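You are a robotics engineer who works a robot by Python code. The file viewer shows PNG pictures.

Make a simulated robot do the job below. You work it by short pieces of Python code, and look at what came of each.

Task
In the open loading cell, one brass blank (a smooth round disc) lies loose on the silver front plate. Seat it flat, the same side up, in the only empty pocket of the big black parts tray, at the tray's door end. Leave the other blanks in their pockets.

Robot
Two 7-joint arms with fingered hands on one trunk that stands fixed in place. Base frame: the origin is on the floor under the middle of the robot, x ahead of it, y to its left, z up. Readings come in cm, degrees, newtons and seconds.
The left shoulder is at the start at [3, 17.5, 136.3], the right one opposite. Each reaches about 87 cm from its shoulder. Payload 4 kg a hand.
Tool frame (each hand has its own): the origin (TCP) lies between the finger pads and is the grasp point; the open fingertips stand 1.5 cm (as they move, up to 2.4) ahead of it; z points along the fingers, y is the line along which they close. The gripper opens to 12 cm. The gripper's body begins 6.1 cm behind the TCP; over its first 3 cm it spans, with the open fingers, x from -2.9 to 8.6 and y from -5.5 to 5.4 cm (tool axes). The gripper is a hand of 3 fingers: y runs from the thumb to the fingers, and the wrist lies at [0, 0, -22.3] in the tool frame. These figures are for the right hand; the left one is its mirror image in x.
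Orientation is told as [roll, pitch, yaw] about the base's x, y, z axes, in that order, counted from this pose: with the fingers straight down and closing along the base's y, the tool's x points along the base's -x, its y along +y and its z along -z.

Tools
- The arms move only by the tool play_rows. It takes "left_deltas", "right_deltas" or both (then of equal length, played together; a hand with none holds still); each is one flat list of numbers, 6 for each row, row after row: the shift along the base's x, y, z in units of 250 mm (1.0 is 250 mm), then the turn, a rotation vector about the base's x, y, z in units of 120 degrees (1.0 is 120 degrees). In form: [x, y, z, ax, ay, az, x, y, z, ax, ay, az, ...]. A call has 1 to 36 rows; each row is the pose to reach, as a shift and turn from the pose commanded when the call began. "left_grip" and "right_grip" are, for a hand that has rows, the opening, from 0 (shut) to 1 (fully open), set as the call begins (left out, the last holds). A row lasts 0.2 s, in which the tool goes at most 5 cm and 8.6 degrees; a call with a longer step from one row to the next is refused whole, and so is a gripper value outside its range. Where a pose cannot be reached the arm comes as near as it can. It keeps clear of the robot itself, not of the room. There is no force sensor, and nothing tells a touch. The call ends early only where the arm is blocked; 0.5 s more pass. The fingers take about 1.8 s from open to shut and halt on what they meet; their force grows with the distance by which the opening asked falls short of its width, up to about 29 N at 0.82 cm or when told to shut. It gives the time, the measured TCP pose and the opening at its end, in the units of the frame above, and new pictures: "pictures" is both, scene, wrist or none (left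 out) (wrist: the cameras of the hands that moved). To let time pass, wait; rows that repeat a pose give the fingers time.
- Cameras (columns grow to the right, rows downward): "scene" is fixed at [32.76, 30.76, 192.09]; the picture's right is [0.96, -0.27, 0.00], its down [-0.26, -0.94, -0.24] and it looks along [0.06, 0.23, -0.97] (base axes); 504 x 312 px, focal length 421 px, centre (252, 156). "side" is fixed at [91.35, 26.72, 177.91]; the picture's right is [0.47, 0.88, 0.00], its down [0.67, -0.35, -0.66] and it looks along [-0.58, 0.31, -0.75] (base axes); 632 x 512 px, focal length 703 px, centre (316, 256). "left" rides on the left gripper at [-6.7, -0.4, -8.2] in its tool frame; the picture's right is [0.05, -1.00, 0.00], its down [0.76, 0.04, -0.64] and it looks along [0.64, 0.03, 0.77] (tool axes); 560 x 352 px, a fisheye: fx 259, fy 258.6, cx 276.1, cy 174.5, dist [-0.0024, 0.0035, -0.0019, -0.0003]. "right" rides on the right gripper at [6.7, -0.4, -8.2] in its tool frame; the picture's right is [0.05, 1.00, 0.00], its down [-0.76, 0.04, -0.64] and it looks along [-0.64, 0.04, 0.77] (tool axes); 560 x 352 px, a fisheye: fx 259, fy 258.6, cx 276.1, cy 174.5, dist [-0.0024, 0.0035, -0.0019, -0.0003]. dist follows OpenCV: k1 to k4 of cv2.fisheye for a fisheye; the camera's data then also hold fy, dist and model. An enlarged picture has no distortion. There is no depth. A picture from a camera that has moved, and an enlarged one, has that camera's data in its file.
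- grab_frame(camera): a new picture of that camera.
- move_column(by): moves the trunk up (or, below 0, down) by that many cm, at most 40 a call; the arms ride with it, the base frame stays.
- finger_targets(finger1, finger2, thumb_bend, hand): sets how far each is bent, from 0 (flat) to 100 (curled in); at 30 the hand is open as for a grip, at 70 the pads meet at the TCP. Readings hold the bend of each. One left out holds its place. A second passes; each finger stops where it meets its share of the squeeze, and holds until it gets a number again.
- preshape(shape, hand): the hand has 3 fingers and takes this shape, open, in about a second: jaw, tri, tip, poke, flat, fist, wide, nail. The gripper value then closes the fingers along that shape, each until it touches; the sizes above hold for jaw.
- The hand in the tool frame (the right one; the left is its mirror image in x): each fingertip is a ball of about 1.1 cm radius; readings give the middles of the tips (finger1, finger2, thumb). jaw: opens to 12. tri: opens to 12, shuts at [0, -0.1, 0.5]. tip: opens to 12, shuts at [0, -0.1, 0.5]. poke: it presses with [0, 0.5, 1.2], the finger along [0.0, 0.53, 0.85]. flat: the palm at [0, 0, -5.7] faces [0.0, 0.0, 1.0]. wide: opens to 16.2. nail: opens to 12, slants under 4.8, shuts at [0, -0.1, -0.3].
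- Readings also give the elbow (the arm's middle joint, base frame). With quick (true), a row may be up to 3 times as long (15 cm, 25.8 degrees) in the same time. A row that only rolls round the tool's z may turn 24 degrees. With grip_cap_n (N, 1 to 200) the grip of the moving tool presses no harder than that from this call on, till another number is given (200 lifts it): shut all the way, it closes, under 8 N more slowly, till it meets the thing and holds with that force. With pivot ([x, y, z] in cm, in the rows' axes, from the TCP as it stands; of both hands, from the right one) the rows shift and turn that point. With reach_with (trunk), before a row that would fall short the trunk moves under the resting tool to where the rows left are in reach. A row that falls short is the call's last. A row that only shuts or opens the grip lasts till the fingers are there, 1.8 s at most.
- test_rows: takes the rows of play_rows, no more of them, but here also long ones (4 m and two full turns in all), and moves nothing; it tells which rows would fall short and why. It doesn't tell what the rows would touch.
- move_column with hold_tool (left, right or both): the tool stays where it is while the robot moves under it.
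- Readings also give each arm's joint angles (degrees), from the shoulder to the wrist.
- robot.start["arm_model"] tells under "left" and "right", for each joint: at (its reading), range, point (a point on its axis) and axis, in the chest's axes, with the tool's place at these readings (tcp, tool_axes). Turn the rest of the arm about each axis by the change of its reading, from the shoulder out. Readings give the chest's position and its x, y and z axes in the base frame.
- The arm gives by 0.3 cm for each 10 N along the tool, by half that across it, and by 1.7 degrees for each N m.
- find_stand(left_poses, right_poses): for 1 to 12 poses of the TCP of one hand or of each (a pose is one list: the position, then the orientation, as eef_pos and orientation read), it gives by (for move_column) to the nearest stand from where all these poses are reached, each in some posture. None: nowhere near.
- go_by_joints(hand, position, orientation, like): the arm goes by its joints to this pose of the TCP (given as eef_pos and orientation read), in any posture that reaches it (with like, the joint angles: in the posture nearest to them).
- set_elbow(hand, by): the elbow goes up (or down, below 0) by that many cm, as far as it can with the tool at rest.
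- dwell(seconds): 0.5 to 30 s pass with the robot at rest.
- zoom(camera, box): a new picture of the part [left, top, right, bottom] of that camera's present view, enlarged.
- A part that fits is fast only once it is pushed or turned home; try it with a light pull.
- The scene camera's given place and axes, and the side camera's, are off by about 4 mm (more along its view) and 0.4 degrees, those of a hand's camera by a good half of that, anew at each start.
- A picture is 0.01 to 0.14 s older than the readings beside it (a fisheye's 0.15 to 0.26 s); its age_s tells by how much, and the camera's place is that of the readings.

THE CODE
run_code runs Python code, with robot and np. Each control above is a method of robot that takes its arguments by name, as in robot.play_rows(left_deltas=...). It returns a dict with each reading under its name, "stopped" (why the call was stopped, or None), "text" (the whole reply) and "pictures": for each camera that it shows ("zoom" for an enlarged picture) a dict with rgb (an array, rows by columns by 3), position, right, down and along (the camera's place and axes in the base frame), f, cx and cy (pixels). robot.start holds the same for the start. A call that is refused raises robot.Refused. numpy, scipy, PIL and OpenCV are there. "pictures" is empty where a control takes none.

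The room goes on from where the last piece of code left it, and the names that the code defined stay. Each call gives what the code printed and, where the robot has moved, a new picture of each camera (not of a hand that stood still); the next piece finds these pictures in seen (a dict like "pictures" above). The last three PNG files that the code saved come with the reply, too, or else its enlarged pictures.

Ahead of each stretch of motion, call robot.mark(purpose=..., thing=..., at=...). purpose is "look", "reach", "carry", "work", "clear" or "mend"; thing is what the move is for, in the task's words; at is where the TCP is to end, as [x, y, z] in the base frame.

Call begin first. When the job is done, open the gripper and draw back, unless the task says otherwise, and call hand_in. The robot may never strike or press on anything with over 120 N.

Request:
begin()

```text
The code runs in /workdir/runs/start0.
time_s: 0.0
left_eef_pos: [33.54, 48.96, 120.65]
left_orientation: [0.0, 0.1, 0.0]
left_finger_gap: 11.96
left_shape: jaw
left_bend: [30.0, 30.0, 30.0]
left_fingertips: [[-1.5, 7.12, 0.52], [1.46, 7.04, 0.47], [0.04, -7.16, 0.34]]
left_joint angles: [19.6, 18.9, -26.9, 106.0, -8.6, 43.2, 51.4]
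left_elbow: [15.21, 33.54, 162.83]
right_eef_pos: [44.62, 3.38, 127.42]
right_orientation: [0.0, 0.0, 0.0]
right_finger_gap: 11.98
right_shape: jaw
right_bend: [30.0, 30.0, 30.0]
right_fingertips: [[1.52, 7.03, 0.55], [-1.63, 7.03, 0.5], [-0.03, -7.2, 0.25]]
right_joint angles: [-30.8, 38.1, -0.9, 95.6, -19.8, 58.2, -47.8]
right_elbow: [23.35, -14.41, 163.04]
trunk travel left (down, up): [-42.5, 11.5]
chest position: [0.03, 0.18, 136.33]
chest axes: [[1.0, 0.0004, -0.0003], [-0.0004, 1.0, -0.0001], [0.0003, 0.0001, 1.0]]
at 0 s; pictures: scene, right, left, side
```

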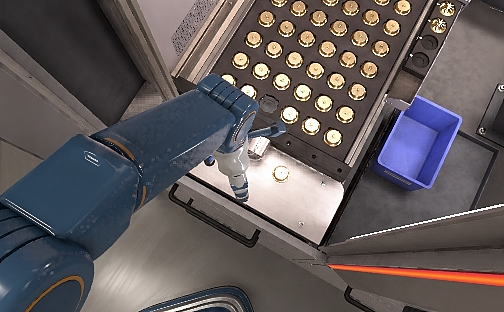

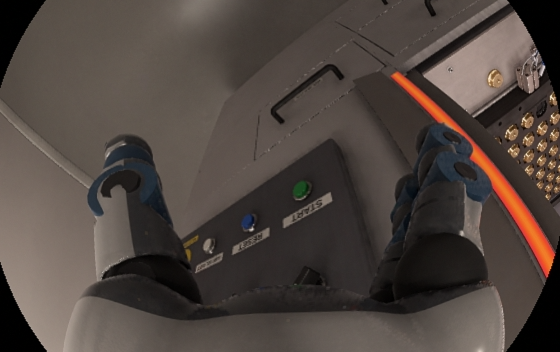

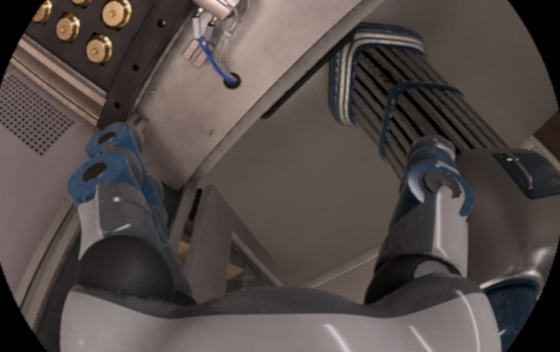

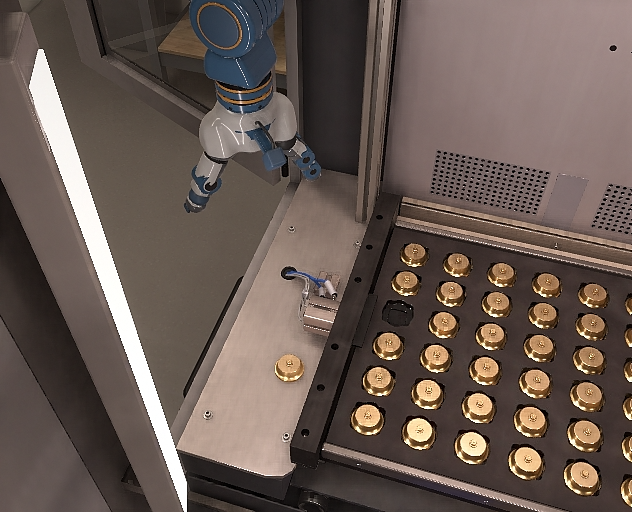

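```python
from PIL import Image
import cv2, json
print(robot.start.keys())
for k,v in robot.start['pictures'].items():
    print(k,{a:b for a,b in v.items() if a!='rgb'})
z1=robot.zoom(camera='side',box=[250,280,430,420])['pictures']['zoom']
z2=robot.zoom(camera='scene',box=[235,85,335,195])['pictures']['zoom']
for z in (z1,z2): print(z['rgb'].shape,{a:b for a,b in z.items() if a!='rgb'})
Image.fromarray(z1['rgb']).save('z1.png');Image.fromarray(z2['rgb']).save('z2.png')
print(robot.start['arm_model'])
```

```text
dict_keys(['stopped', 'text', 'time_s', 'left_eef_pos', 'left_orientation', 'left_finger_gap', 'left_shape', 'left_bend', 'left_fingertips', 'left_joint angles', 'left_elbow', 'right_eef_pos', 'right_orientation', 'right_finger_gap', 'right_shape', 'right_bend', 'right_fingertips', 'right_joint angles', 'right_elbow', 'trunk travel left (down, up)', 'chest position', 'chest axes', 'pictures', 'arm_model'])
scene {'position': array([ 32.76,  30.76, 192.09]), 'right': array([ 0.9631, -0.2692,  0.    ]), 'down': array([-0.2616, -0.9357, -0.2367]), 'along': array([ 0.0637,  0.2279, -0.9716]), 'f': 420.9, 'cx': 252.0, 'cy': 156.0, 'age_s': 0.139}
right {'position': array([ 37.93,   2.97, 135.49]), 'right': array([-0.0533,  0.9986,  0.0012]), 'down': array([0.7649, 0.04  , 0.6428]), 'along': array([ 0.6419,  0.0352, -0.766 ]), 'f': 259.0, 'cx': 276.1, 'cy': 174.5, 'fy': 258.6, 'dist': array([-0.0024,  0.0035, -0.0019, -0.0003]), 'model': 'fisheye', 'age_s': 0.228}
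left {'position': array([ 40.31,  48.65, 128.85]), 'right': array([-5.340e-02, -9.986e-01,  4.000e-04]), 'down': array([-0.7643,  0.041 ,  0.6435]), 'along': array([-0.6426,  0.0341, -0.7654]), 'f': 259.0, 'cx': 276.1, 'cy': 174.5, 'fy': 258.6, 'dist': array([-0.0024,  0.0035, -0.0019, -0.0003]), 'model': 'fisheye', 'age_s': 0.216}
side {'position': array([ 91.35,  26.72, 177.91]), 'right': array([0.4669, 0.8843, 0.    ]), 'down': array([ 0.6668, -0.3521, -0.6568]), 'along': array([-0.5808,  0.3066, -0.7541]), 'f': 703.4, 'cx': 316.0, 'cy': 256.0, 'age_s': 0.13}
(512, 632, 3) {'position': array([ 91.35,  26.72, 177.91]), 'right': array([0.4669, 0.8843, 0.    ]), 'down': array([ 0.6668, -0.3521, -0.6568]), 'along': array([-0.5808,  0.3066, -0.7541]), 'f': 2469.6, 'cx': 231.7, 'cy': -74.0, 'age_s': 0.13}
(312, 504, 3) {'position': array([ 32.76,  30.76, 192.09]), 'right': array([ 0.9631, -0.2692,  0.    ]), 'down': array([-0.2616, -0.9357, -0.2367]), 'along': array([ 0.0637,  0.2279, -0.9716]), 'f': 1193.8, 'cx': 158.4, 'cy': 201.4, 'age_s': 0.139}
{'left': {'at': [19.57, 18.87, -26.86, 106.0, -8.55, 43.2, 51.42], 'range': [[-129.0, 129.0], [-84.0, 118.0], [-147.0, 147.0], [2.0, 147.0], [-164.0, 164.0], [-115.0, 115.0], [-172.0, 172.0]], 'point': [[2.96, 12.01, -15.01], [2.95, 17.49, 0.02], [5.99, 21.75, 8.53], [15.41, 33.71, 26.52], [22.36, 39.95, 21.8], [33.54, 48.87, 6.58], [33.55, 48.87, -0.42]], 'axis': [[-0.0003, 0.3428, 0.9394], [-0.3348, 0.8851, -0.3232], [-0.3045, -0.4262, -0.8519], [-0.7016, 0.7052, -0.102], [-0.5353, -0.4272, 0.7287], [-0.6239, 0.7815, -0.0001], [-0.0005, -0.0002, 1.0]], 'slides': [False, False, False, False, False, False, False], 'tcp': [33.55, 48.88, -15.68], 'tool_axes': [[-1.0, -0.0003, -0.0005], [-0.0003, 1.0, 0.0002], [0.0005, 0.0002, -1.0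]]}, 'right': {'at': [-30.77, 38.11, -0.92, 95.55, -19.77, 58.24, -47.8], 'range': [[-129.0, 129.0], [-84.0, 118.0], [-147.0, 147.0], [2.0, 147.0], [-164.0, 164.0], [-115.0, 115.0], [-172.0, 172.0]], 'point': [[2.96, -12.02, -15.01], [2.95, -17.51, 0.02], [8.25, -17.24, 8.48], [23.06, -14.55, 26.62], [31.39, -8.63, 24.33], [44.55, 3.3, 13.34], [44.55, 3.3, 6.34]], 'axis': [[0.0003, 0.343, -0.9394], [-0.5116, 0.8072, 0.2945], [0.5301, 0.0267, 0.8476], [-0.5007, 0.8165, 0.2874], [0.6299, 0.5714, -0.5261], [-0.672, 0.7405, -0.0003], [0.0004, 0.0, -1.0]], 'slides': [False, False, False, False, False, False, False], 'tcp': [44.55, 3.3, -8.92], 'tool_axes': [[-1.0, -0.0004, -0.0004], [-0.0004, 1.0, 0.0], [0.0004, 0.0, -1.0]]}}
at 0 s; pictures: z1.png, z2.png
```

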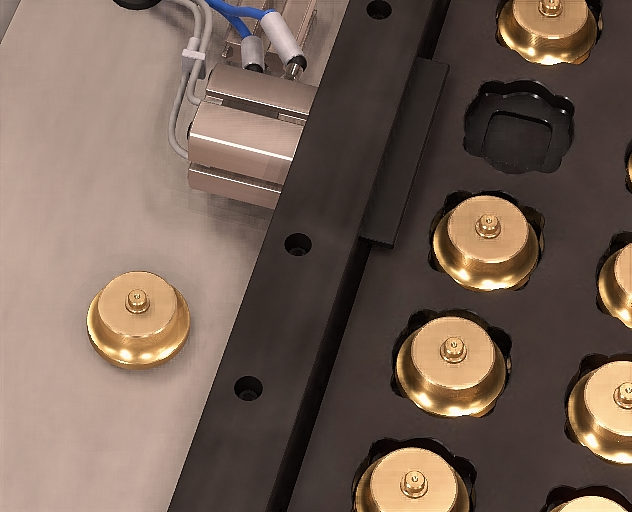

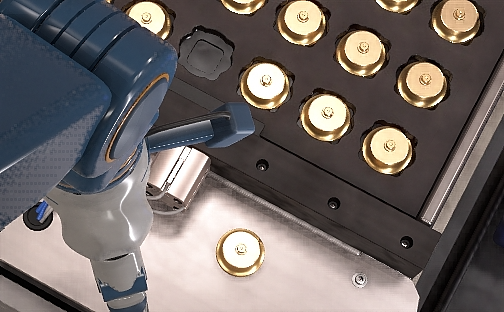

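```python
S0=robot.start['pictures']
def Z(cam,box,name=None):
    z=robot.zoom(camera=cam,box=box)['pictures']['zoom']
    if name: Image.fromarray(z['rgb']).save(name)
    print(name,z['rgb'].shape,z['f'],z['cx'],z['cy'])
    return z
za=Z('side',[259,343,319,393],'za.png')
zb=Z('scene',[251,155,311,192],'zb.png')
zc=Z('side',[360,290,440,365],'zc.png')
```

```text
za.png (512, 632, 3) 7202.3 592.5 -890.9
zb.png (312, 504, 3) 3535.4 8.4 9.0
zc.png (512, 632, 3) 4801.6 -257.4 -232.1
at 0 s; pictures: za.png, zb.png, zc.png
```

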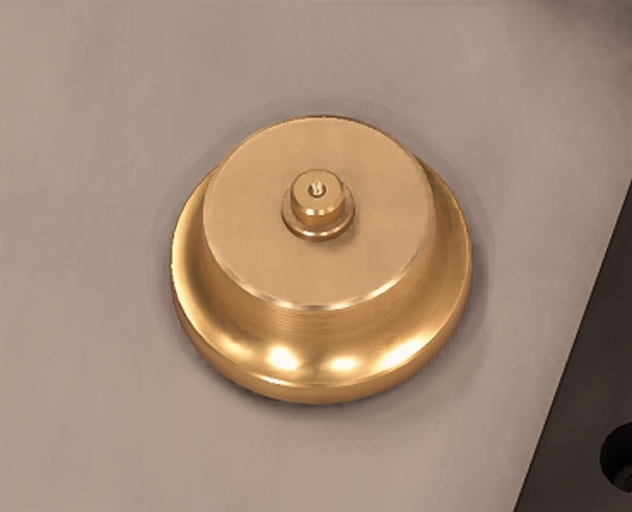

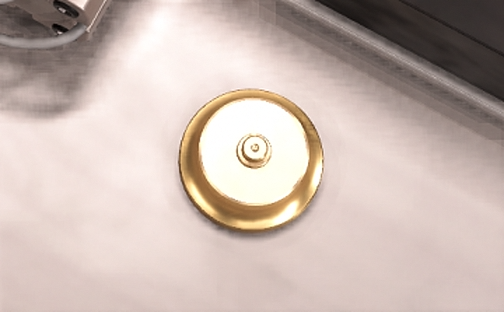

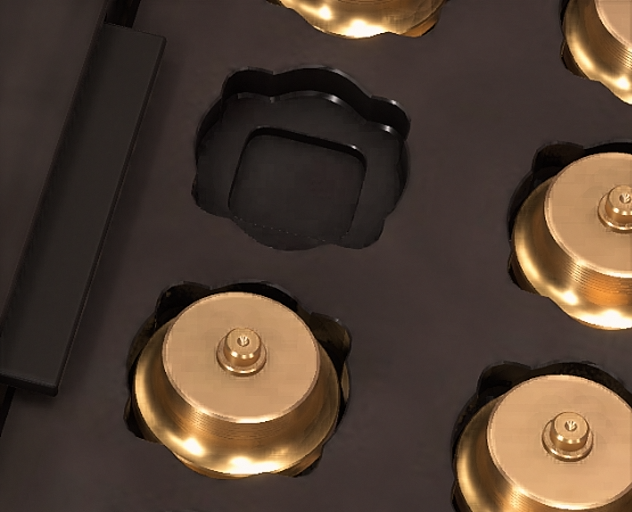

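```python
zd=Z('scene',[245,85,325,135],'zd.png')
ze=Z('side',[150,150,450,500],'ze.png')
zf=Z('scene',[150,60,400,260],'zf.png')
```

```text
zd.png (312, 504, 3) 2626.3 46.1 443.0
ze.png (512, 632, 3) 1028.9 339.4 155.1
zf.png (312, 504, 3) 656.6 216.1 149.8
at 0 s; pictures: zd.png, ze.png, zf.png
```

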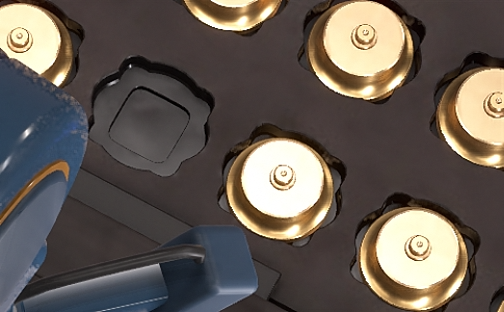

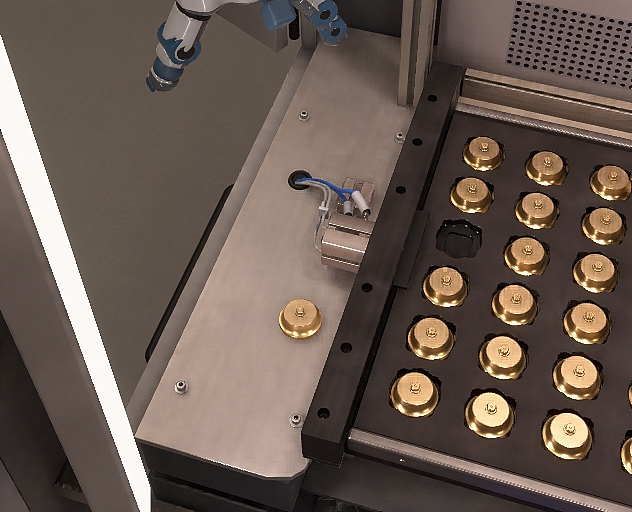

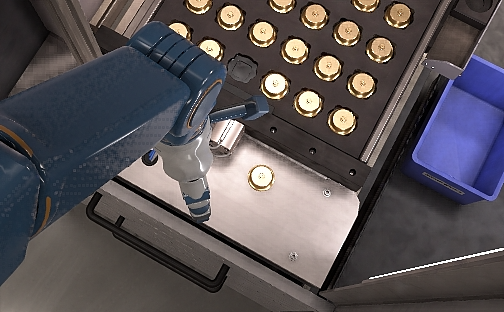

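```python
def ray(c,u,v):
    if c.get('model')=='fisheye':
        K=np.array([[c['f'],0,c['cx']],[0,c['fy'],c['cy']],[0,0,1]])
        p=cv2.fisheye.undistortPoints(np.array([[[u,v]]],float),K,np.array(c['dist']))[0,0]
        x,y=p
    else:
        x=(u-c['cx'])/c['f'];y=(v-c['cy'])/c['f']
    d=c['right']*x+c['down']*y+c['along']
    return np.array(c['position'],float),d/np.linalg.norm(d)
def tri(*rs):
    A=np.zeros((3,3));b=np.zeros(3)
    for o,d in rs:
        M=np.eye(3)-np.outer(d,d);A+=M;b+=M@o
    p=np.linalg.solve(A,b)
    return p,[round(float(np.linalg.norm(np.cross(p-o,d))),3) for o,d in rs]
def onz(c,u,v,z):
    o,d=ray(c,u,v);return o+d*(z-o[2])/d[2]
def proj(c,P):
    P=np.atleast_2d(P)-c['position']
    q=np.stack([P@c['right'],P@c['down'],P@c['along']],1)
    if c.get('model')=='fisheye':
        K=np.array([[c['f'],0,c['cx']],[0,c['fy'],c['cy']],[0,0,1]])
        r=np.hypot(q[:,0],q[:,1]);th=np.arctan2(r,q[:,2]);k=c['dist']
        td=th*(1+k[0]*th**2+k[1]*th**4+k[2]*th**6+k[3]*th**8)
        return np.stack([c['cx']+c['f']*td*q[:,0]/r,c['cy']+c['fy']*td*q[:,1]/r],1)
    return np.stack([c['cx']+c['f']*q[:,0]/q[:,2],c['cy']+c['f']*q[:,1]/q[:,2]],1)
np.set_printoptions(precision=2,suppress=True)
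print('blank nub',tri(ray(za,317,188),ray(zb,255.5,147.5)))
print('nb1 nub',tri(ray(zc,243,341),ray(zd,284,173)))
print('nb diag',tri(ray(zc,570,425),ray(zd,365,32)))
print('nb2',tri(ray(z1,454,345),ray(zd,420,244)))
print('nb3',tri(ray(z1,414,480),ray(z2,390,144)))
print('nb-1',tri(ray(z1,551,2),ray(zd,19,37)))
print('pocket sq',tri(ray(zc,297,191),ray(zd,149,125)))
print('screw',tri(ray(ze,296,419),ray(zf,327,192)))
print('screw',tri(ray(ze,181,386),ray(zf,293,256)))
print('hole',tri(ray(z1,298,244),ray(z2,262,165)))
print('hole',tri(ray(z1,248,388),ray(z2,334,203)))
print('grommet',tri(ray(ze,299,179),ray(z2,38,218)))
```

```text
blank nub (array([44.39, 47.4 , 97.65]), [0.036, 0.036])
nb1 nub (array([ 49.78,  59.46, 101.44]), [0.022, 0.022])
nb diag (array([ 54.27,  63.93, 101.4 ]), [0.022, 0.022])
nb2 (array([ 53.74,  55.54, 101.43]), [0.021, 0.021])
nb3 (array([ 57.64,  51.62, 101.31]), [0.006, 0.006])
nb-1 (array([ 41.91,  67.23, 101.33]), [0.04, 0.04])
pocket sq (array([45.89, 63.39, 99.06]), [0.006, 0.006])
screw (array([53.18, 42.65, 95.91]), [0.025, 0.025])
screw (array([45.55, 35.05, 95.83]), [0.003, 0.003])
hole (array([ 47.36,  52.69, 101.43]), [0.019, 0.019])
hole (array([ 51.87,  48.2 , 101.48]), [0.005, 0.005])
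grommet (array([29.11, 54.75, 95.86]), [0.093, 0.093])
at 0 s; pictures: none, as the robot has not moved
```

```python
from PIL import ImageDraw
def overlay(c,circs,name,scale=2,pts=[]):
    im=Image.fromarray(c['rgb']).resize((c['rgb'].shape[1]*scale,c['rgb'].shape[0]*scale),Image.BICUBIC)
    d=ImageDraw.Draw(im)
    t=np.linspace(0,2*np.pi,60)
    for (x,y,z,r,col) in circs:
        P=np.stack([x+r*np.cos(t),y+r*np.sin(t),z+0*t],1)
        for u,v in (proj(c,P)+0.5)*scale-0.5: d.ellipse([u-1.2,v-1.2,u+1.2,v+1.2],fill=col)
    for P,col in pts:
        for u,v in (proj(c,P)+0.5)*scale-0.5: d.ellipse([u-2,v-2,u+2,v+2],fill=col)
    im.save(name)
# top-face centre
print('top face',tri(ray(za,318.5,212.5),ray(zb,253.5,152)))
print('flange top edge',tri(ray(za,321,259),ray(zb,251.5,159)))
for u,v in [(203,212),(434,212),(318,116),(318,309)]: print(onz(za,u,v,97.15))
for u,v in [(170,262),(472,262),(321,386)]: print(onz(za,u,v,96.0))
print(onz(za,321,404,95.6))
overlay(za,[(44.39,47.4,97.15,1.5,'red'),(44.39,47.4,96.0,2.0,'blue'),(44.39,47.4,95.6,2.0,'green'),(44.39,47.4,97.65,.33,'cyan')],'o1.png')
overlay(zb,[(44.39,47.4,97.15,1.5,'red'),(44.39,47.4,96.0,2.0,'blue'),(44.39,47.4,95.6,2.0,'green'),(44.39,47.4,97.65,.33,'cyan')],'o2.png')
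```

```text
top face (array([44.38, 47.4 , 97.04]), [0.039, 0.039])
flange top edge (array([44.4 , 47.41, 95.94]), [0.026, 0.026])
[43.73 46.08 97.15]
[45.15 48.76 97.15]
[43.1  48.07 97.15]
[45.76 46.76 97.15]
[43.55 45.63 96.  ]
[45.41 49.16 96.  ]
[46.17 46.56 96.  ]
[46.19 46.53 95.6 ]
at 0 s; pictures: o1.png, o2.png
```

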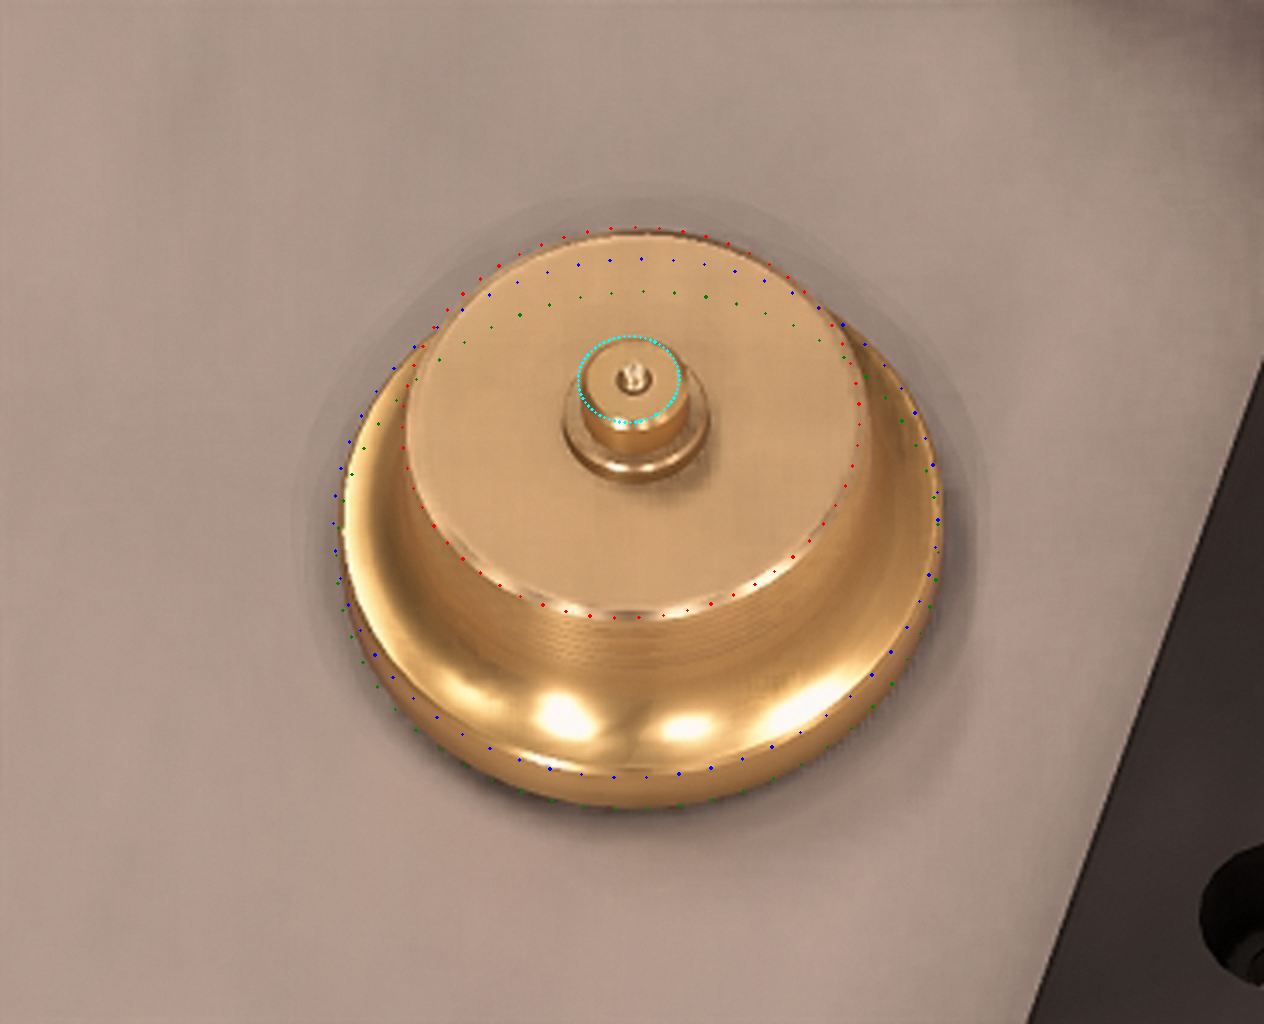

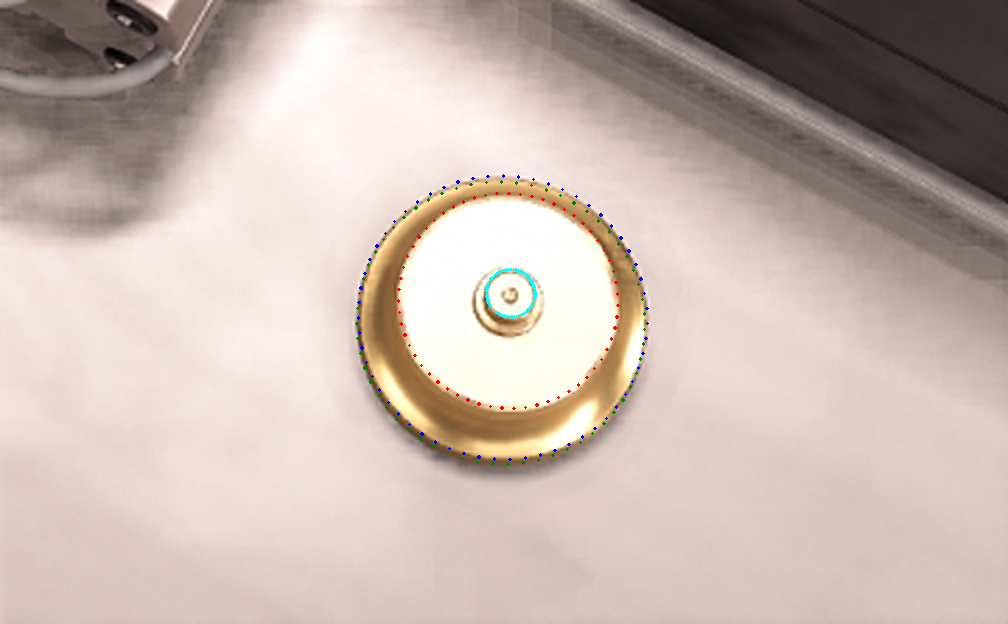

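```python
zg=Z('side',[170,100,340,230],'zg.png')
zh=Z('side',[270,250,400,355],'zh.png')
zi=Z('scene',[195,115,300,210],'zi.png')
```

```text
zg.png (512, 632, 3) 2614.8 542.8 594.3
zh.png (512, 632, 3) 3419.4 223.6 29.9
zi.png (312, 504, 3) 1382.2 266.8 134.7
at 0 s; pictures: zg.png, zh.png, zi.png
```

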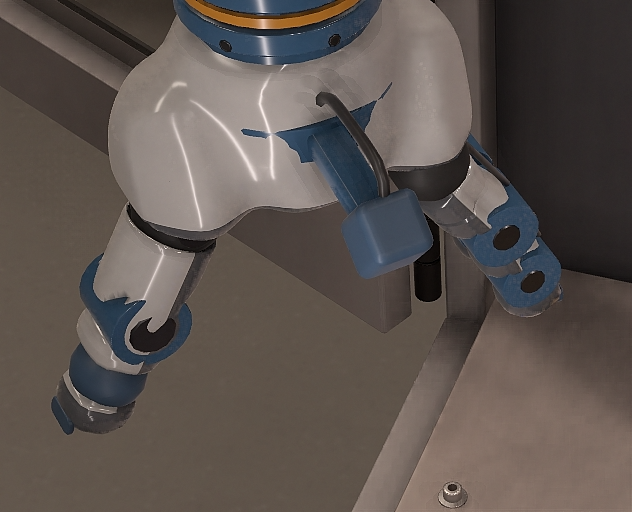

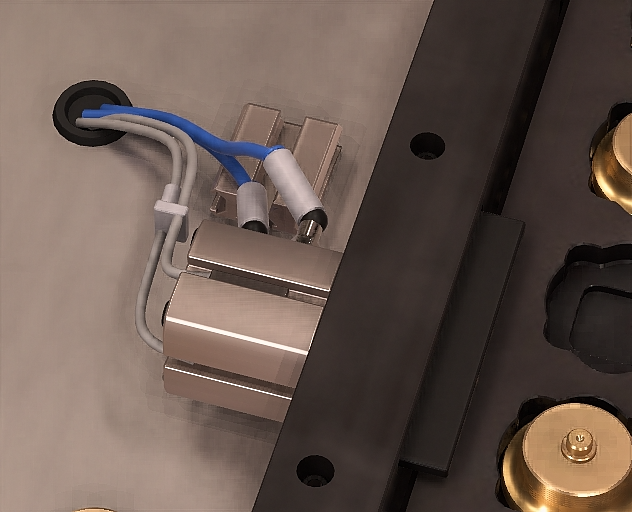

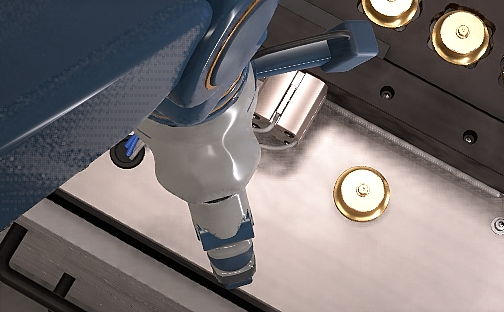

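```python
from scipy.spatial.transform import Rotation as Rot
B=np.array([44.39,47.4,0]);Pk=np.array([45.87,63.37,0])
av=np.array([3.93,-3.91,0]);av/=np.linalg.norm(av);nv=np.array([-av[1],av[0],0])
def an(p,o=B): p=np.array(p)-o; return np.array([p@av,p@nv,p[2]])
print('pocket rel blank',an(Pk))
print('rail near edge',[an(onz(zh,u,v,101.45)) for u,v in [(434,0),(252,511)]])
print('rail far edge',[an(onz(zh,u,v,101.45),Pk) for u,v in [(546,0),(382,511)]])
print('lip corner',tri(ray(z1,393,247),ray(z2,264,124)))
p,_=tri(ray(z1,393,247),ray(z2,264,124));print(an(p,Pk))
for z in (99.8,100.2,100.6): print(z,[an(onz(zh,u,v,z),Pk) for u,v in [(524,222),(445,472)]])
print('cyl',[an(onz(zh,u,v,99.5)) for u,v in [(166,360),(295,387),(170,320)]],[an(onz(zh,u,v,97.5)) for u,v in [(165,394),(280,421)]])
p,e=tri(ray(zh,166,360),ray(zi,298,141));print(p,e,an(p))
R0=np.diag([-1.,1,-1])
def Rof(o): return Rot.from_euler('xyz',o,degrees=True).as_matrix()@R0
def tips(r,h='left'):
    return np.array(r[h+'_eef_pos'])+np.array(r[h+'_fingertips'])@Rof(r[h+'_orientation']).T
T=tips(robot.start);print(T)
def sph(c,P,r,name,scale=2):
    im=Image.fromarray(c['rgb']).resize((c['rgb'].shape[1]*scale,c['rgb'].shape[0]*scale),Image.BICUBIC)
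    d=ImageDraw.Draw(im)
    for p in P:
        w=p-c['position'];w/=np.linalg.norm(w);e1=np.cross(w,[0.3,0.2,0.9]);e1/=np.linalg.norm(e1);e2=np.cross(w,e1)
        t=np.linspace(0,2*np.pi,40)[:,None]
        for u,v in (proj(c,p+r*(np.cos(t)*e1+np.sin(t)*e2))+.5)*scale-.5: d.ellipse([u-1.2,v-1.2,u+1.2,v+1.2],fill='lime')
    im.save(name)
sph(zg,T,1.1,'o1.png');sph(zi,T,1.1,'o2.png');sph(S0['left'],T,1.1,'o3.png')
```

```text
pocket rel blank [-10.21  12.37   0.  ]
rail near edge [array([-18.77,   4.63, 101.45]), array([  0.1 ,   4.61, 101.45])]
rail far edge [array([ -9.53,  -4.54, 101.45]), array([  9.31,  -4.47, 101.45])]
lip corner (array([ 48.63,  56.09, 100.56]), [0.013, 0.013])
[  7.09  -3.21 100.56]
99.8 [array([-2.46, -3.37, 99.8 ]), array([ 6.54, -3.39, 99.8 ])]
100.2 [array([ -2.15,  -3.32, 100.2 ]), array([  6.81,  -3.34, 100.2 ])]
100.6 [array([ -1.84,  -3.28, 100.6 ]), array([  7.07,  -3.29, 100.6 ])]
cyl [array([-5.21,  0.52, 99.5 ]), array([-5.38,  4.23, 99.5 ]), array([-6.56,  0.2 , 99.5 ])] [array([-5.42,  0.39, 97.5 ]), array([-5.49,  3.79, 97.5 ])]
[40.81 51.56 99.11] [0.002, 0.002] [-5.47  0.43 99.11]
[[ 35.04  56.08 120.13]
 [ 32.08  56.   120.18]
 [ 33.5   41.8  120.31]]
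at 0 s; pictures: o1.png, o2.png, o3.png
```

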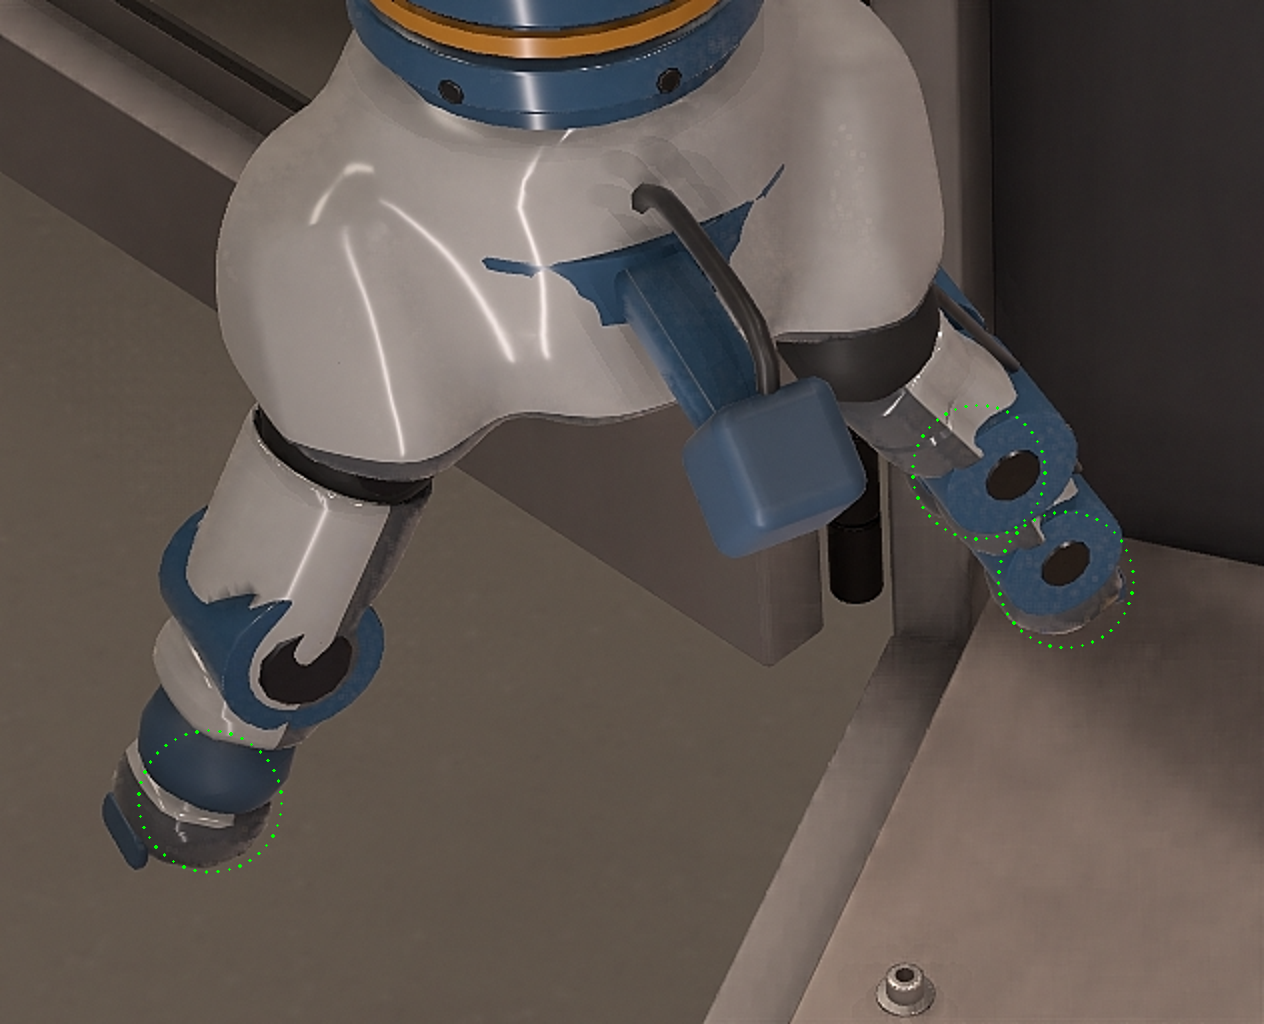

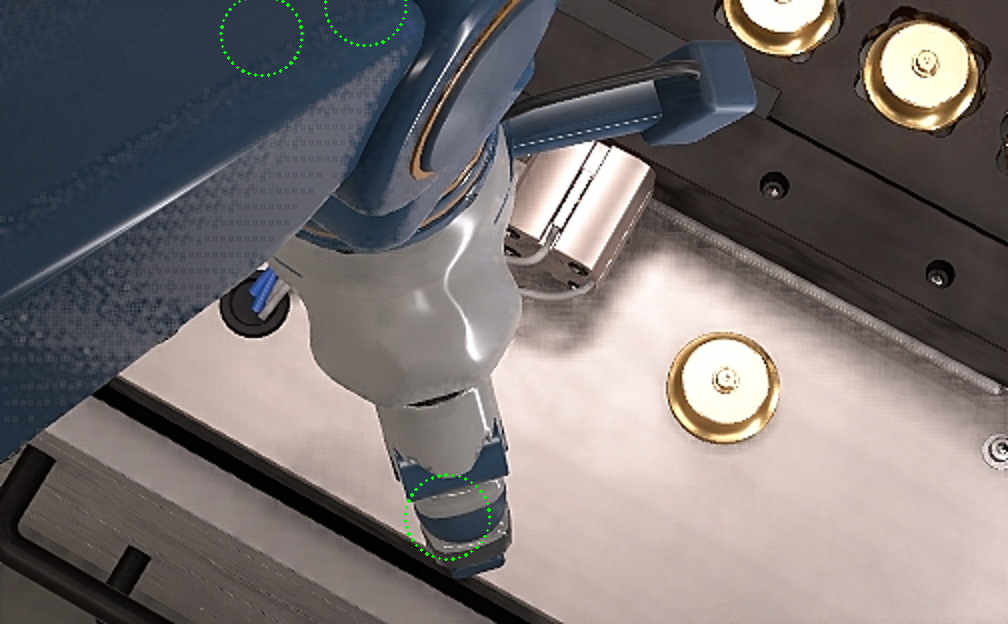

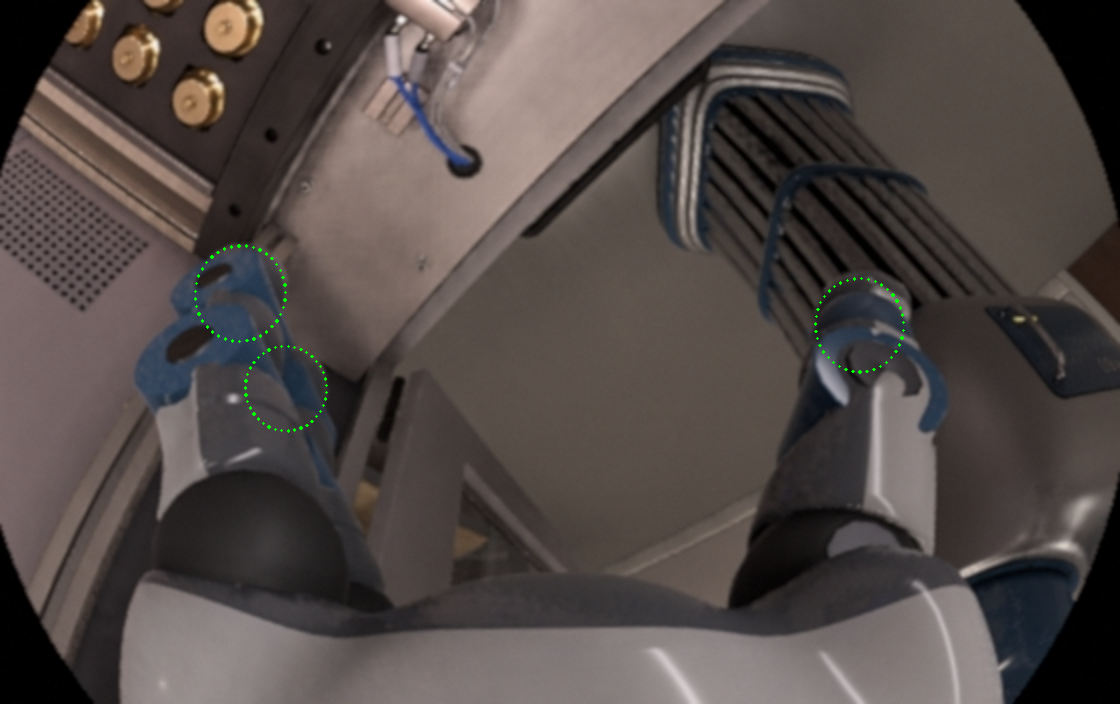

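```python
def Z(cam,box,name=None):
    z=robot.zoom(camera=cam,box=box)['pictures']['zoom']
    if name: Image.fromarray(z['rgb']).save(name)
    return z
l1=Z('left',[30,0,170,88],'l1.png')
l2=Z('left',[120,10,270,145],'l2.png')
r1=Z('right',[430,50,560,190],'r1.png')
for z in (l1,l2,r1): print({a:b for a,b in z.items() if a!='rgb'})
```

```text
{'position': array([ 40.31,  48.65, 128.85]), 'right': array([-0.05, -1.  ,  0.  ]), 'down': array([-0.76,  0.04,  0.64]), 'along': array([-0.64,  0.03, -0.77]), 'f': 315.5, 'cx': 676.5, 'cy': 676.5, 'age_s': 0.216}
{'position': array([ 40.31,  48.65, 128.85]), 'right': array([-0.05, -1.  ,  0.  ]), 'down': array([-0.76,  0.04,  0.64]), 'along': array([-0.64,  0.03, -0.77]), 'f': 697.3, 'cx': 576.2, 'cy': 624.1, 'age_s': 0.216}
{'position': array([ 37.93,   2.97, 135.49]), 'right': array([-0.05,  1.  ,  0.  ]), 'down': array([0.76, 0.04, 0.64]), 'along': array([ 0.64,  0.04, -0.77]), 'f': 248.7, 'cx': 26.5, 'cy': 533.1, 'age_s': 0.228}
at 0 s; pictures: l1.png, l2.png, r1.png
```

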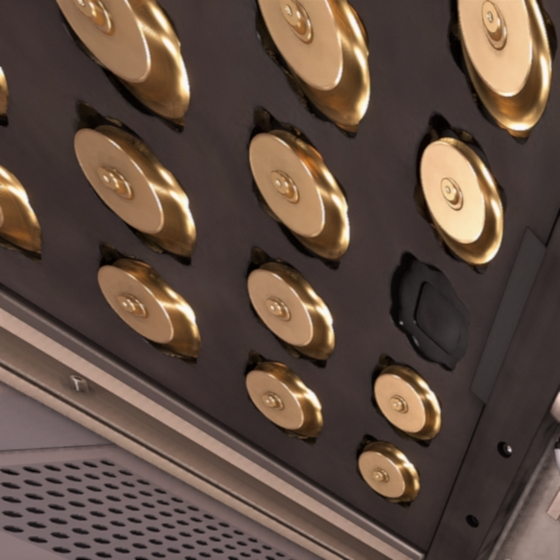

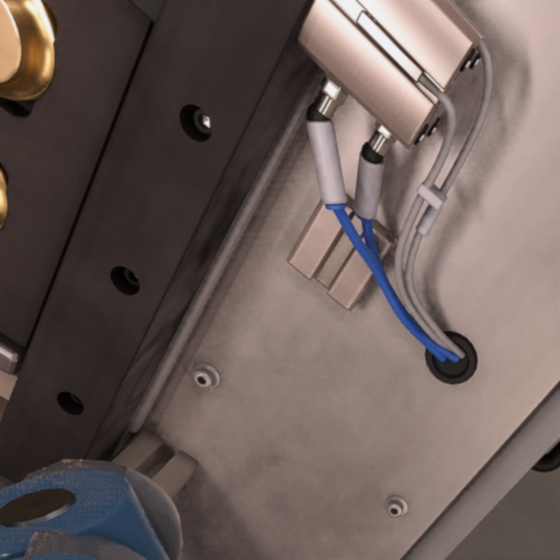

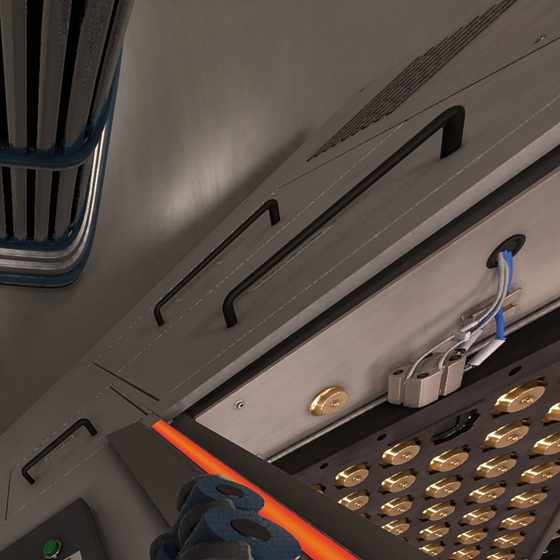

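```python
zj=Z('side',[345,225,475,335],'zj.png')
zk=Z('scene',[215,30,345,110],'zk.png')
l3=Z('left',[60,0,150,70],'l3.png')
def rows_to(cur_p,cur_yaw,pts):
    out=[]
    for p in pts:
        out+=list((np.array(p[:3])-cur_p)/25.)+[0,0,(p[3]-cur_yaw)/120.]
    return [float(x) for x in out]
p0=np.array(robot.start['left_eef_pos'])
r=robot.test_rows(left_deltas=rows_to(p0,0,[(39,48,116,-60),(44.4,47.4,108,-125),(44.4,47.4,98,-125),(44.4,47.4,107,-125),(45.9,63.4,107,-125),(45.9,63.4,101.5,-125),(45.9,63.4,101.5,-90),(45.9,63.4,118,-90)]))
print(r['text'])
```

```text
every row is in reach
left fingertips at the last pose, as now bent (base frame): [[53.1, 61.8, 117.5], [53.1, 64.8, 117.5], [38.8, 63.3, 117.7]]
at 0 s; pictures: scene, side, zj.png, zk.png, l3.png
```

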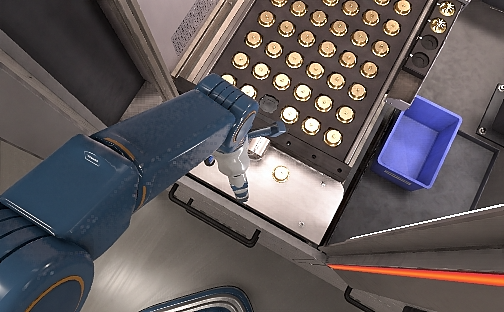

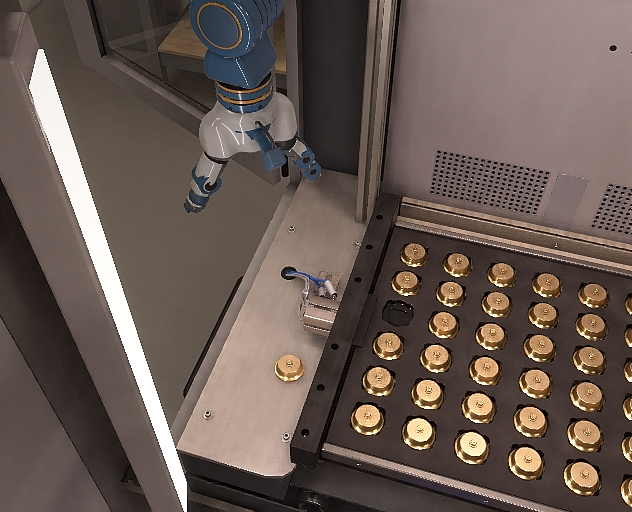

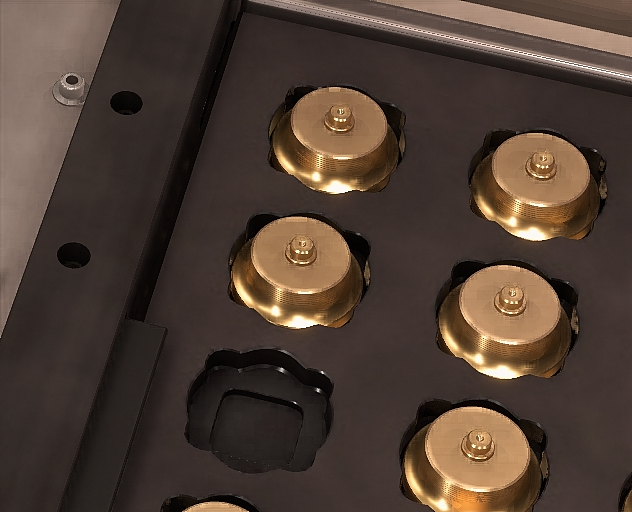

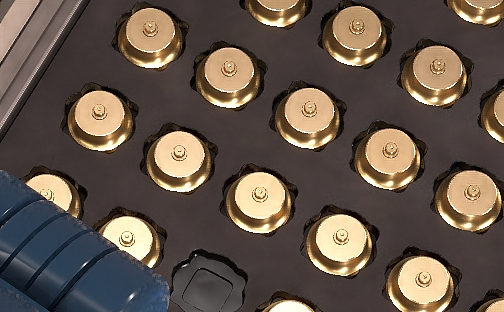

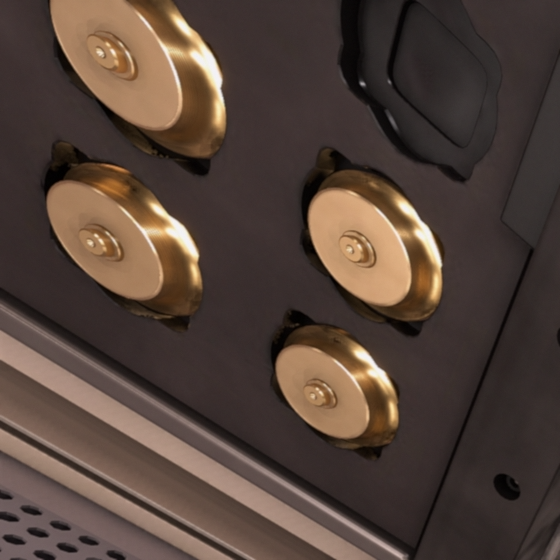

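```python
from scipy.optimize import least_squares
# obs: (point name, camera group, picture, u, v, sigma_px, tool rotation or None)
RL0=Rof(robot.start['left_orientation']);RR0=Rof(robot.start['right_orientation'])
for z in (l1,l2,l3): z['R']=RL0
r1['R']=RR0
OBS=[]
def ob(g,c,sig,**kw):
    for k,(u,v) in kw.items(): OBS.append((k,g,c,u,v,sig))
ob('side',za,2,B=(317,188)); ob('scene',zb,1,B=(255.5,147.5))
ob('side',zc,1.5,N1_0=(243,341),N1_1=(570,425),N0_1=(626,197))
ob('scene',zd,1,N1_0=(284,173),N1_1=(365,32),N2_0=(420,244),Nm1_0=(19,37))
ob('side',z1,1,N2_0=(454,345),N3_0=(414,480),H1=(298,244),H2=(248,388))
ob('scene',z2,1,N3_0=(390,144),H1=(262,165),H2=(334,203))
ob('side',zj,1,Nm1_0=(302,244),Nm2_0=(340,111),Nm2_1=(543,158),Nm1_1=(512,293),Hm1=(73.5,255),Hm2=(126,103),S3=(72,79))
ob('scene',zk,1,Nm2_1=(99,109),Nm1_1=(180,150),N0_1=(260,192))
ob('side',zh,1,H0=(428,146)); ob('side',zg,1,S4=(452.5,488))
ob('side',ze,1,S1=(296,418),S2=(181,385)); ob('scene',zf,1,S1=(327,192),S2=(293,256))
ob('left',l3,1.5,Nm1_0=(350,247),Nm2_0=(314,394),Nm1_1=(91,243),N0_1=(99,50),Hm1=(508,486))
ob('left',l1,1.5,N1_0=(447,189),N1_1=(277,181),N2_0=(488,13))
ob('left',l2,1.5,H0=(196,122),Hm1=(125,280),Hm2=(70,403),S3=(203,379),S4=(395,509))
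ob('right',r1,1.5,B=(329,403),S2=(240,405))
def camfix(g,c,x):
    d=dict(c);R=c.get('R',np.eye(3))
    Q=Rot.from_rotvec(R@np.radians(x[3:])).as_matrix()
    d['position']=c['position']+R@x[:3]
    for k in('right','down','along'): d[k]=Q@c[k]
    return d
G=['side','scene','left','right']
def bundle(OBS,KNOWN={}):
    names=sorted({o[0] for o in OBS}-set(KNOWN))
    P0=[]
    for n in names:
        rs=[ray(o[2],o[3],o[4]) for o in OBS if o[0]==n]
        P0.append(tri(*rs)[0])
    def f(x):
        C={g:x[6*i:6*i+6] for i,g in enumerate(G)};P=dict(zip(names,x[24:].reshape(-1,3)));P.update(KNOWN)
        res=[]
        for n,g,c,u,v,s in OBS: res+=list((proj(camfix(g,c,C[g]),P[n])[0]-[u,v])/s)
        for g in G:
            k=1 if g in('side','scene') else .6
            res+=list(C[g][:3]/(.3*k))+list(C[g][3:]/(.3*k))
        return np.array(res)
    s=least_squares(f,np.r_[np.zeros(24),np.ravel(P0)])
    cov=np.linalg.inv(s.jac.T@s.jac);sd=np.sqrt(np.diag(cov))
    C={g:s.x[6*i:6*i+6] for i,g in enumerate(G)};P=dict(zip(names,s.x[24:].reshape(-1,3)));SD=dict(zip(names,sd[24:].reshape(-1,3)))
    for g in G: print(g,C[g])
    for n in names: print(n,P[n],SD[n])
    r=s.fun[:2*len(OBS)].reshape(-1,2)
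    print('rms',np.sqrt((r**2).mean()),[(o[0],o[1],np.round(e,1)) for o,e in zip(OBS,r) if np.abs(e).max()>2])
    return C,P
C,P=bundle([o for o in OBS if o[0]!='H0' or True])
sph(camfix('side',zg,C['side']),T,1.1,'o1.png');sph(camfix('scene',zi,C['scene']),T,1.1,'o2.png')
```

```text
side [-1.53 -3.56 -1.89  4.07 -1.39  0.99]
scene [ 3.51 -2.7   0.53  1.63  1.6   4.31]
left [ 0.69  2.1  -0.22  4.53 -1.61  1.19]
right [ 0.02  0.16 -0.27 -0.34 -0.02 -0.12]
B [44.13 48.78 95.79] [0.16 0.19 0.26]
H0 [ 39.18  61.29 101.43] [0.16 0.21 0.26]
H1 [46.82 54.09 99.86] [0.17 0.2  0.27]
H2 [ 51.66  49.53 100.12] [0.17 0.19 0.27]
Hm1 [34.17 66.36 94.29] [0.19 0.24 0.32]
Hm2 [30.16 69.92 96.02] [0.22 0.27 0.36]
N0_1 [47.75 71.76 97.73] [0.17 0.23 0.25]
N1_0 [ 49.15  60.83 100.59] [0.16 0.2  0.23]
N1_1 [52.4  67.11 98.04] [0.16 0.22 0.24]
N2_0 [ 53.38  56.73 101.05] [0.16 0.19 0.23]
N3_0 [57.2  53.24 99.91] [0.17 0.2  0.27]
Nm1_0 [ 40.99  68.45 100.36] [0.16 0.22 0.25]
Nm1_1 [43.65 75.4  98.16] [0.17 0.24 0.26]
Nm2_0 [ 37.78  71.39 101.57] [0.17 0.24 0.26]
Nm2_1 [40.26 78.39 99.42] [0.18 0.26 0.28]
S1 [53.25 44.31 94.48] [0.2  0.21 0.38]
S2 [45.97 36.44 94.19] [0.18 0.19 0.34]
S3 [30.11 66.68 97.73] [0.22 0.26 0.36]
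S4 [23.82 58.73 98.41] [0.32 0.25 0.47]
rms 11.952896268018353 [('B', 'side', array([-4.8,  2.1])), ('B', 'scene', array([-0.2, -5.3])), ('N1_1', 'side', array([4.4, 3.4])), ('N0_1', 'side', array([ 6.8, -5.2])), ('N1_0', 'scene', array([13. ,  3.9])), ('N1_1', 'scene', array([-25.6,   2.6])), ('N2_0', 'scene', array([15.2,  8.7])), ('Nm1_0', 'scene', array([22.9, -0.8])), ('N2_0', 'side', array([-1.8, -5.3])), ('N3_0', 'side', array([ 2.5, -0.9])), ('N3_0', 'scene', array([0.1, 6.3])), ('H2', 'scene', array([0.1, 3.7])), ('Nm1_0', 'side', array([-8.2,  7.7])), ('Nm2_0', 'side', array([-13.8,  14.3])), ('Nm2_1', 'side', array([-3. ,  1.4])), ('Nm1_1', 'side', array([ 1.8, -3.9])), ('Hm1', 'side', array([ 26.8, -12.8])), ('Hm2', 'side', array([ 14.2, -10.1])), ('S3', 'side', array([-10.7,   5.9])), ('Nm2_1', 'scene', array([ 0.2, -6.5])), ('Nm1_1', 'scene', array([-18.3,  -6.4])), ('N0_1', 'scene', array([-23.2,  -6.6])), ('H0', 'side', array([-9.4,  3.8])), ('S4', 'side', array([-3.1, -0.4])), ('S2', 'scene', array([-1.4, -2. ])), ('Nm1_0', 'left', array([-16.9,  33.6])), ('Nm2_0', 'left', array([-24.5,  18.6])), ('Nm1_1', 'left', array([  9.8, -18.1])), ('N0_1', 'left', array([ 16.4, -19. ])), ('Hm1', 'left', array([25.7, -6.6])), ('N1_0', 'left', array([-14.3,  16. ])), ('N1_1', 'left', array([ 10.9, -25.4])), ('N2_0', 'left', array([-18.5,  11.2])), ('H0', 'left', array([-15. ,   2.9])), ('Hm1', 'left', array([28.8, -7.4])), ('Hm2', 'left', array([ 29. , -13.9])), ('S3', 'left', array([-21.,   7.])), ('S4', 'left', array([-5. , -1.8])), ('B', 'right', array([ 2.8, -0.7]))]
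at 0 s; pictures: o1.png, o2.png
```

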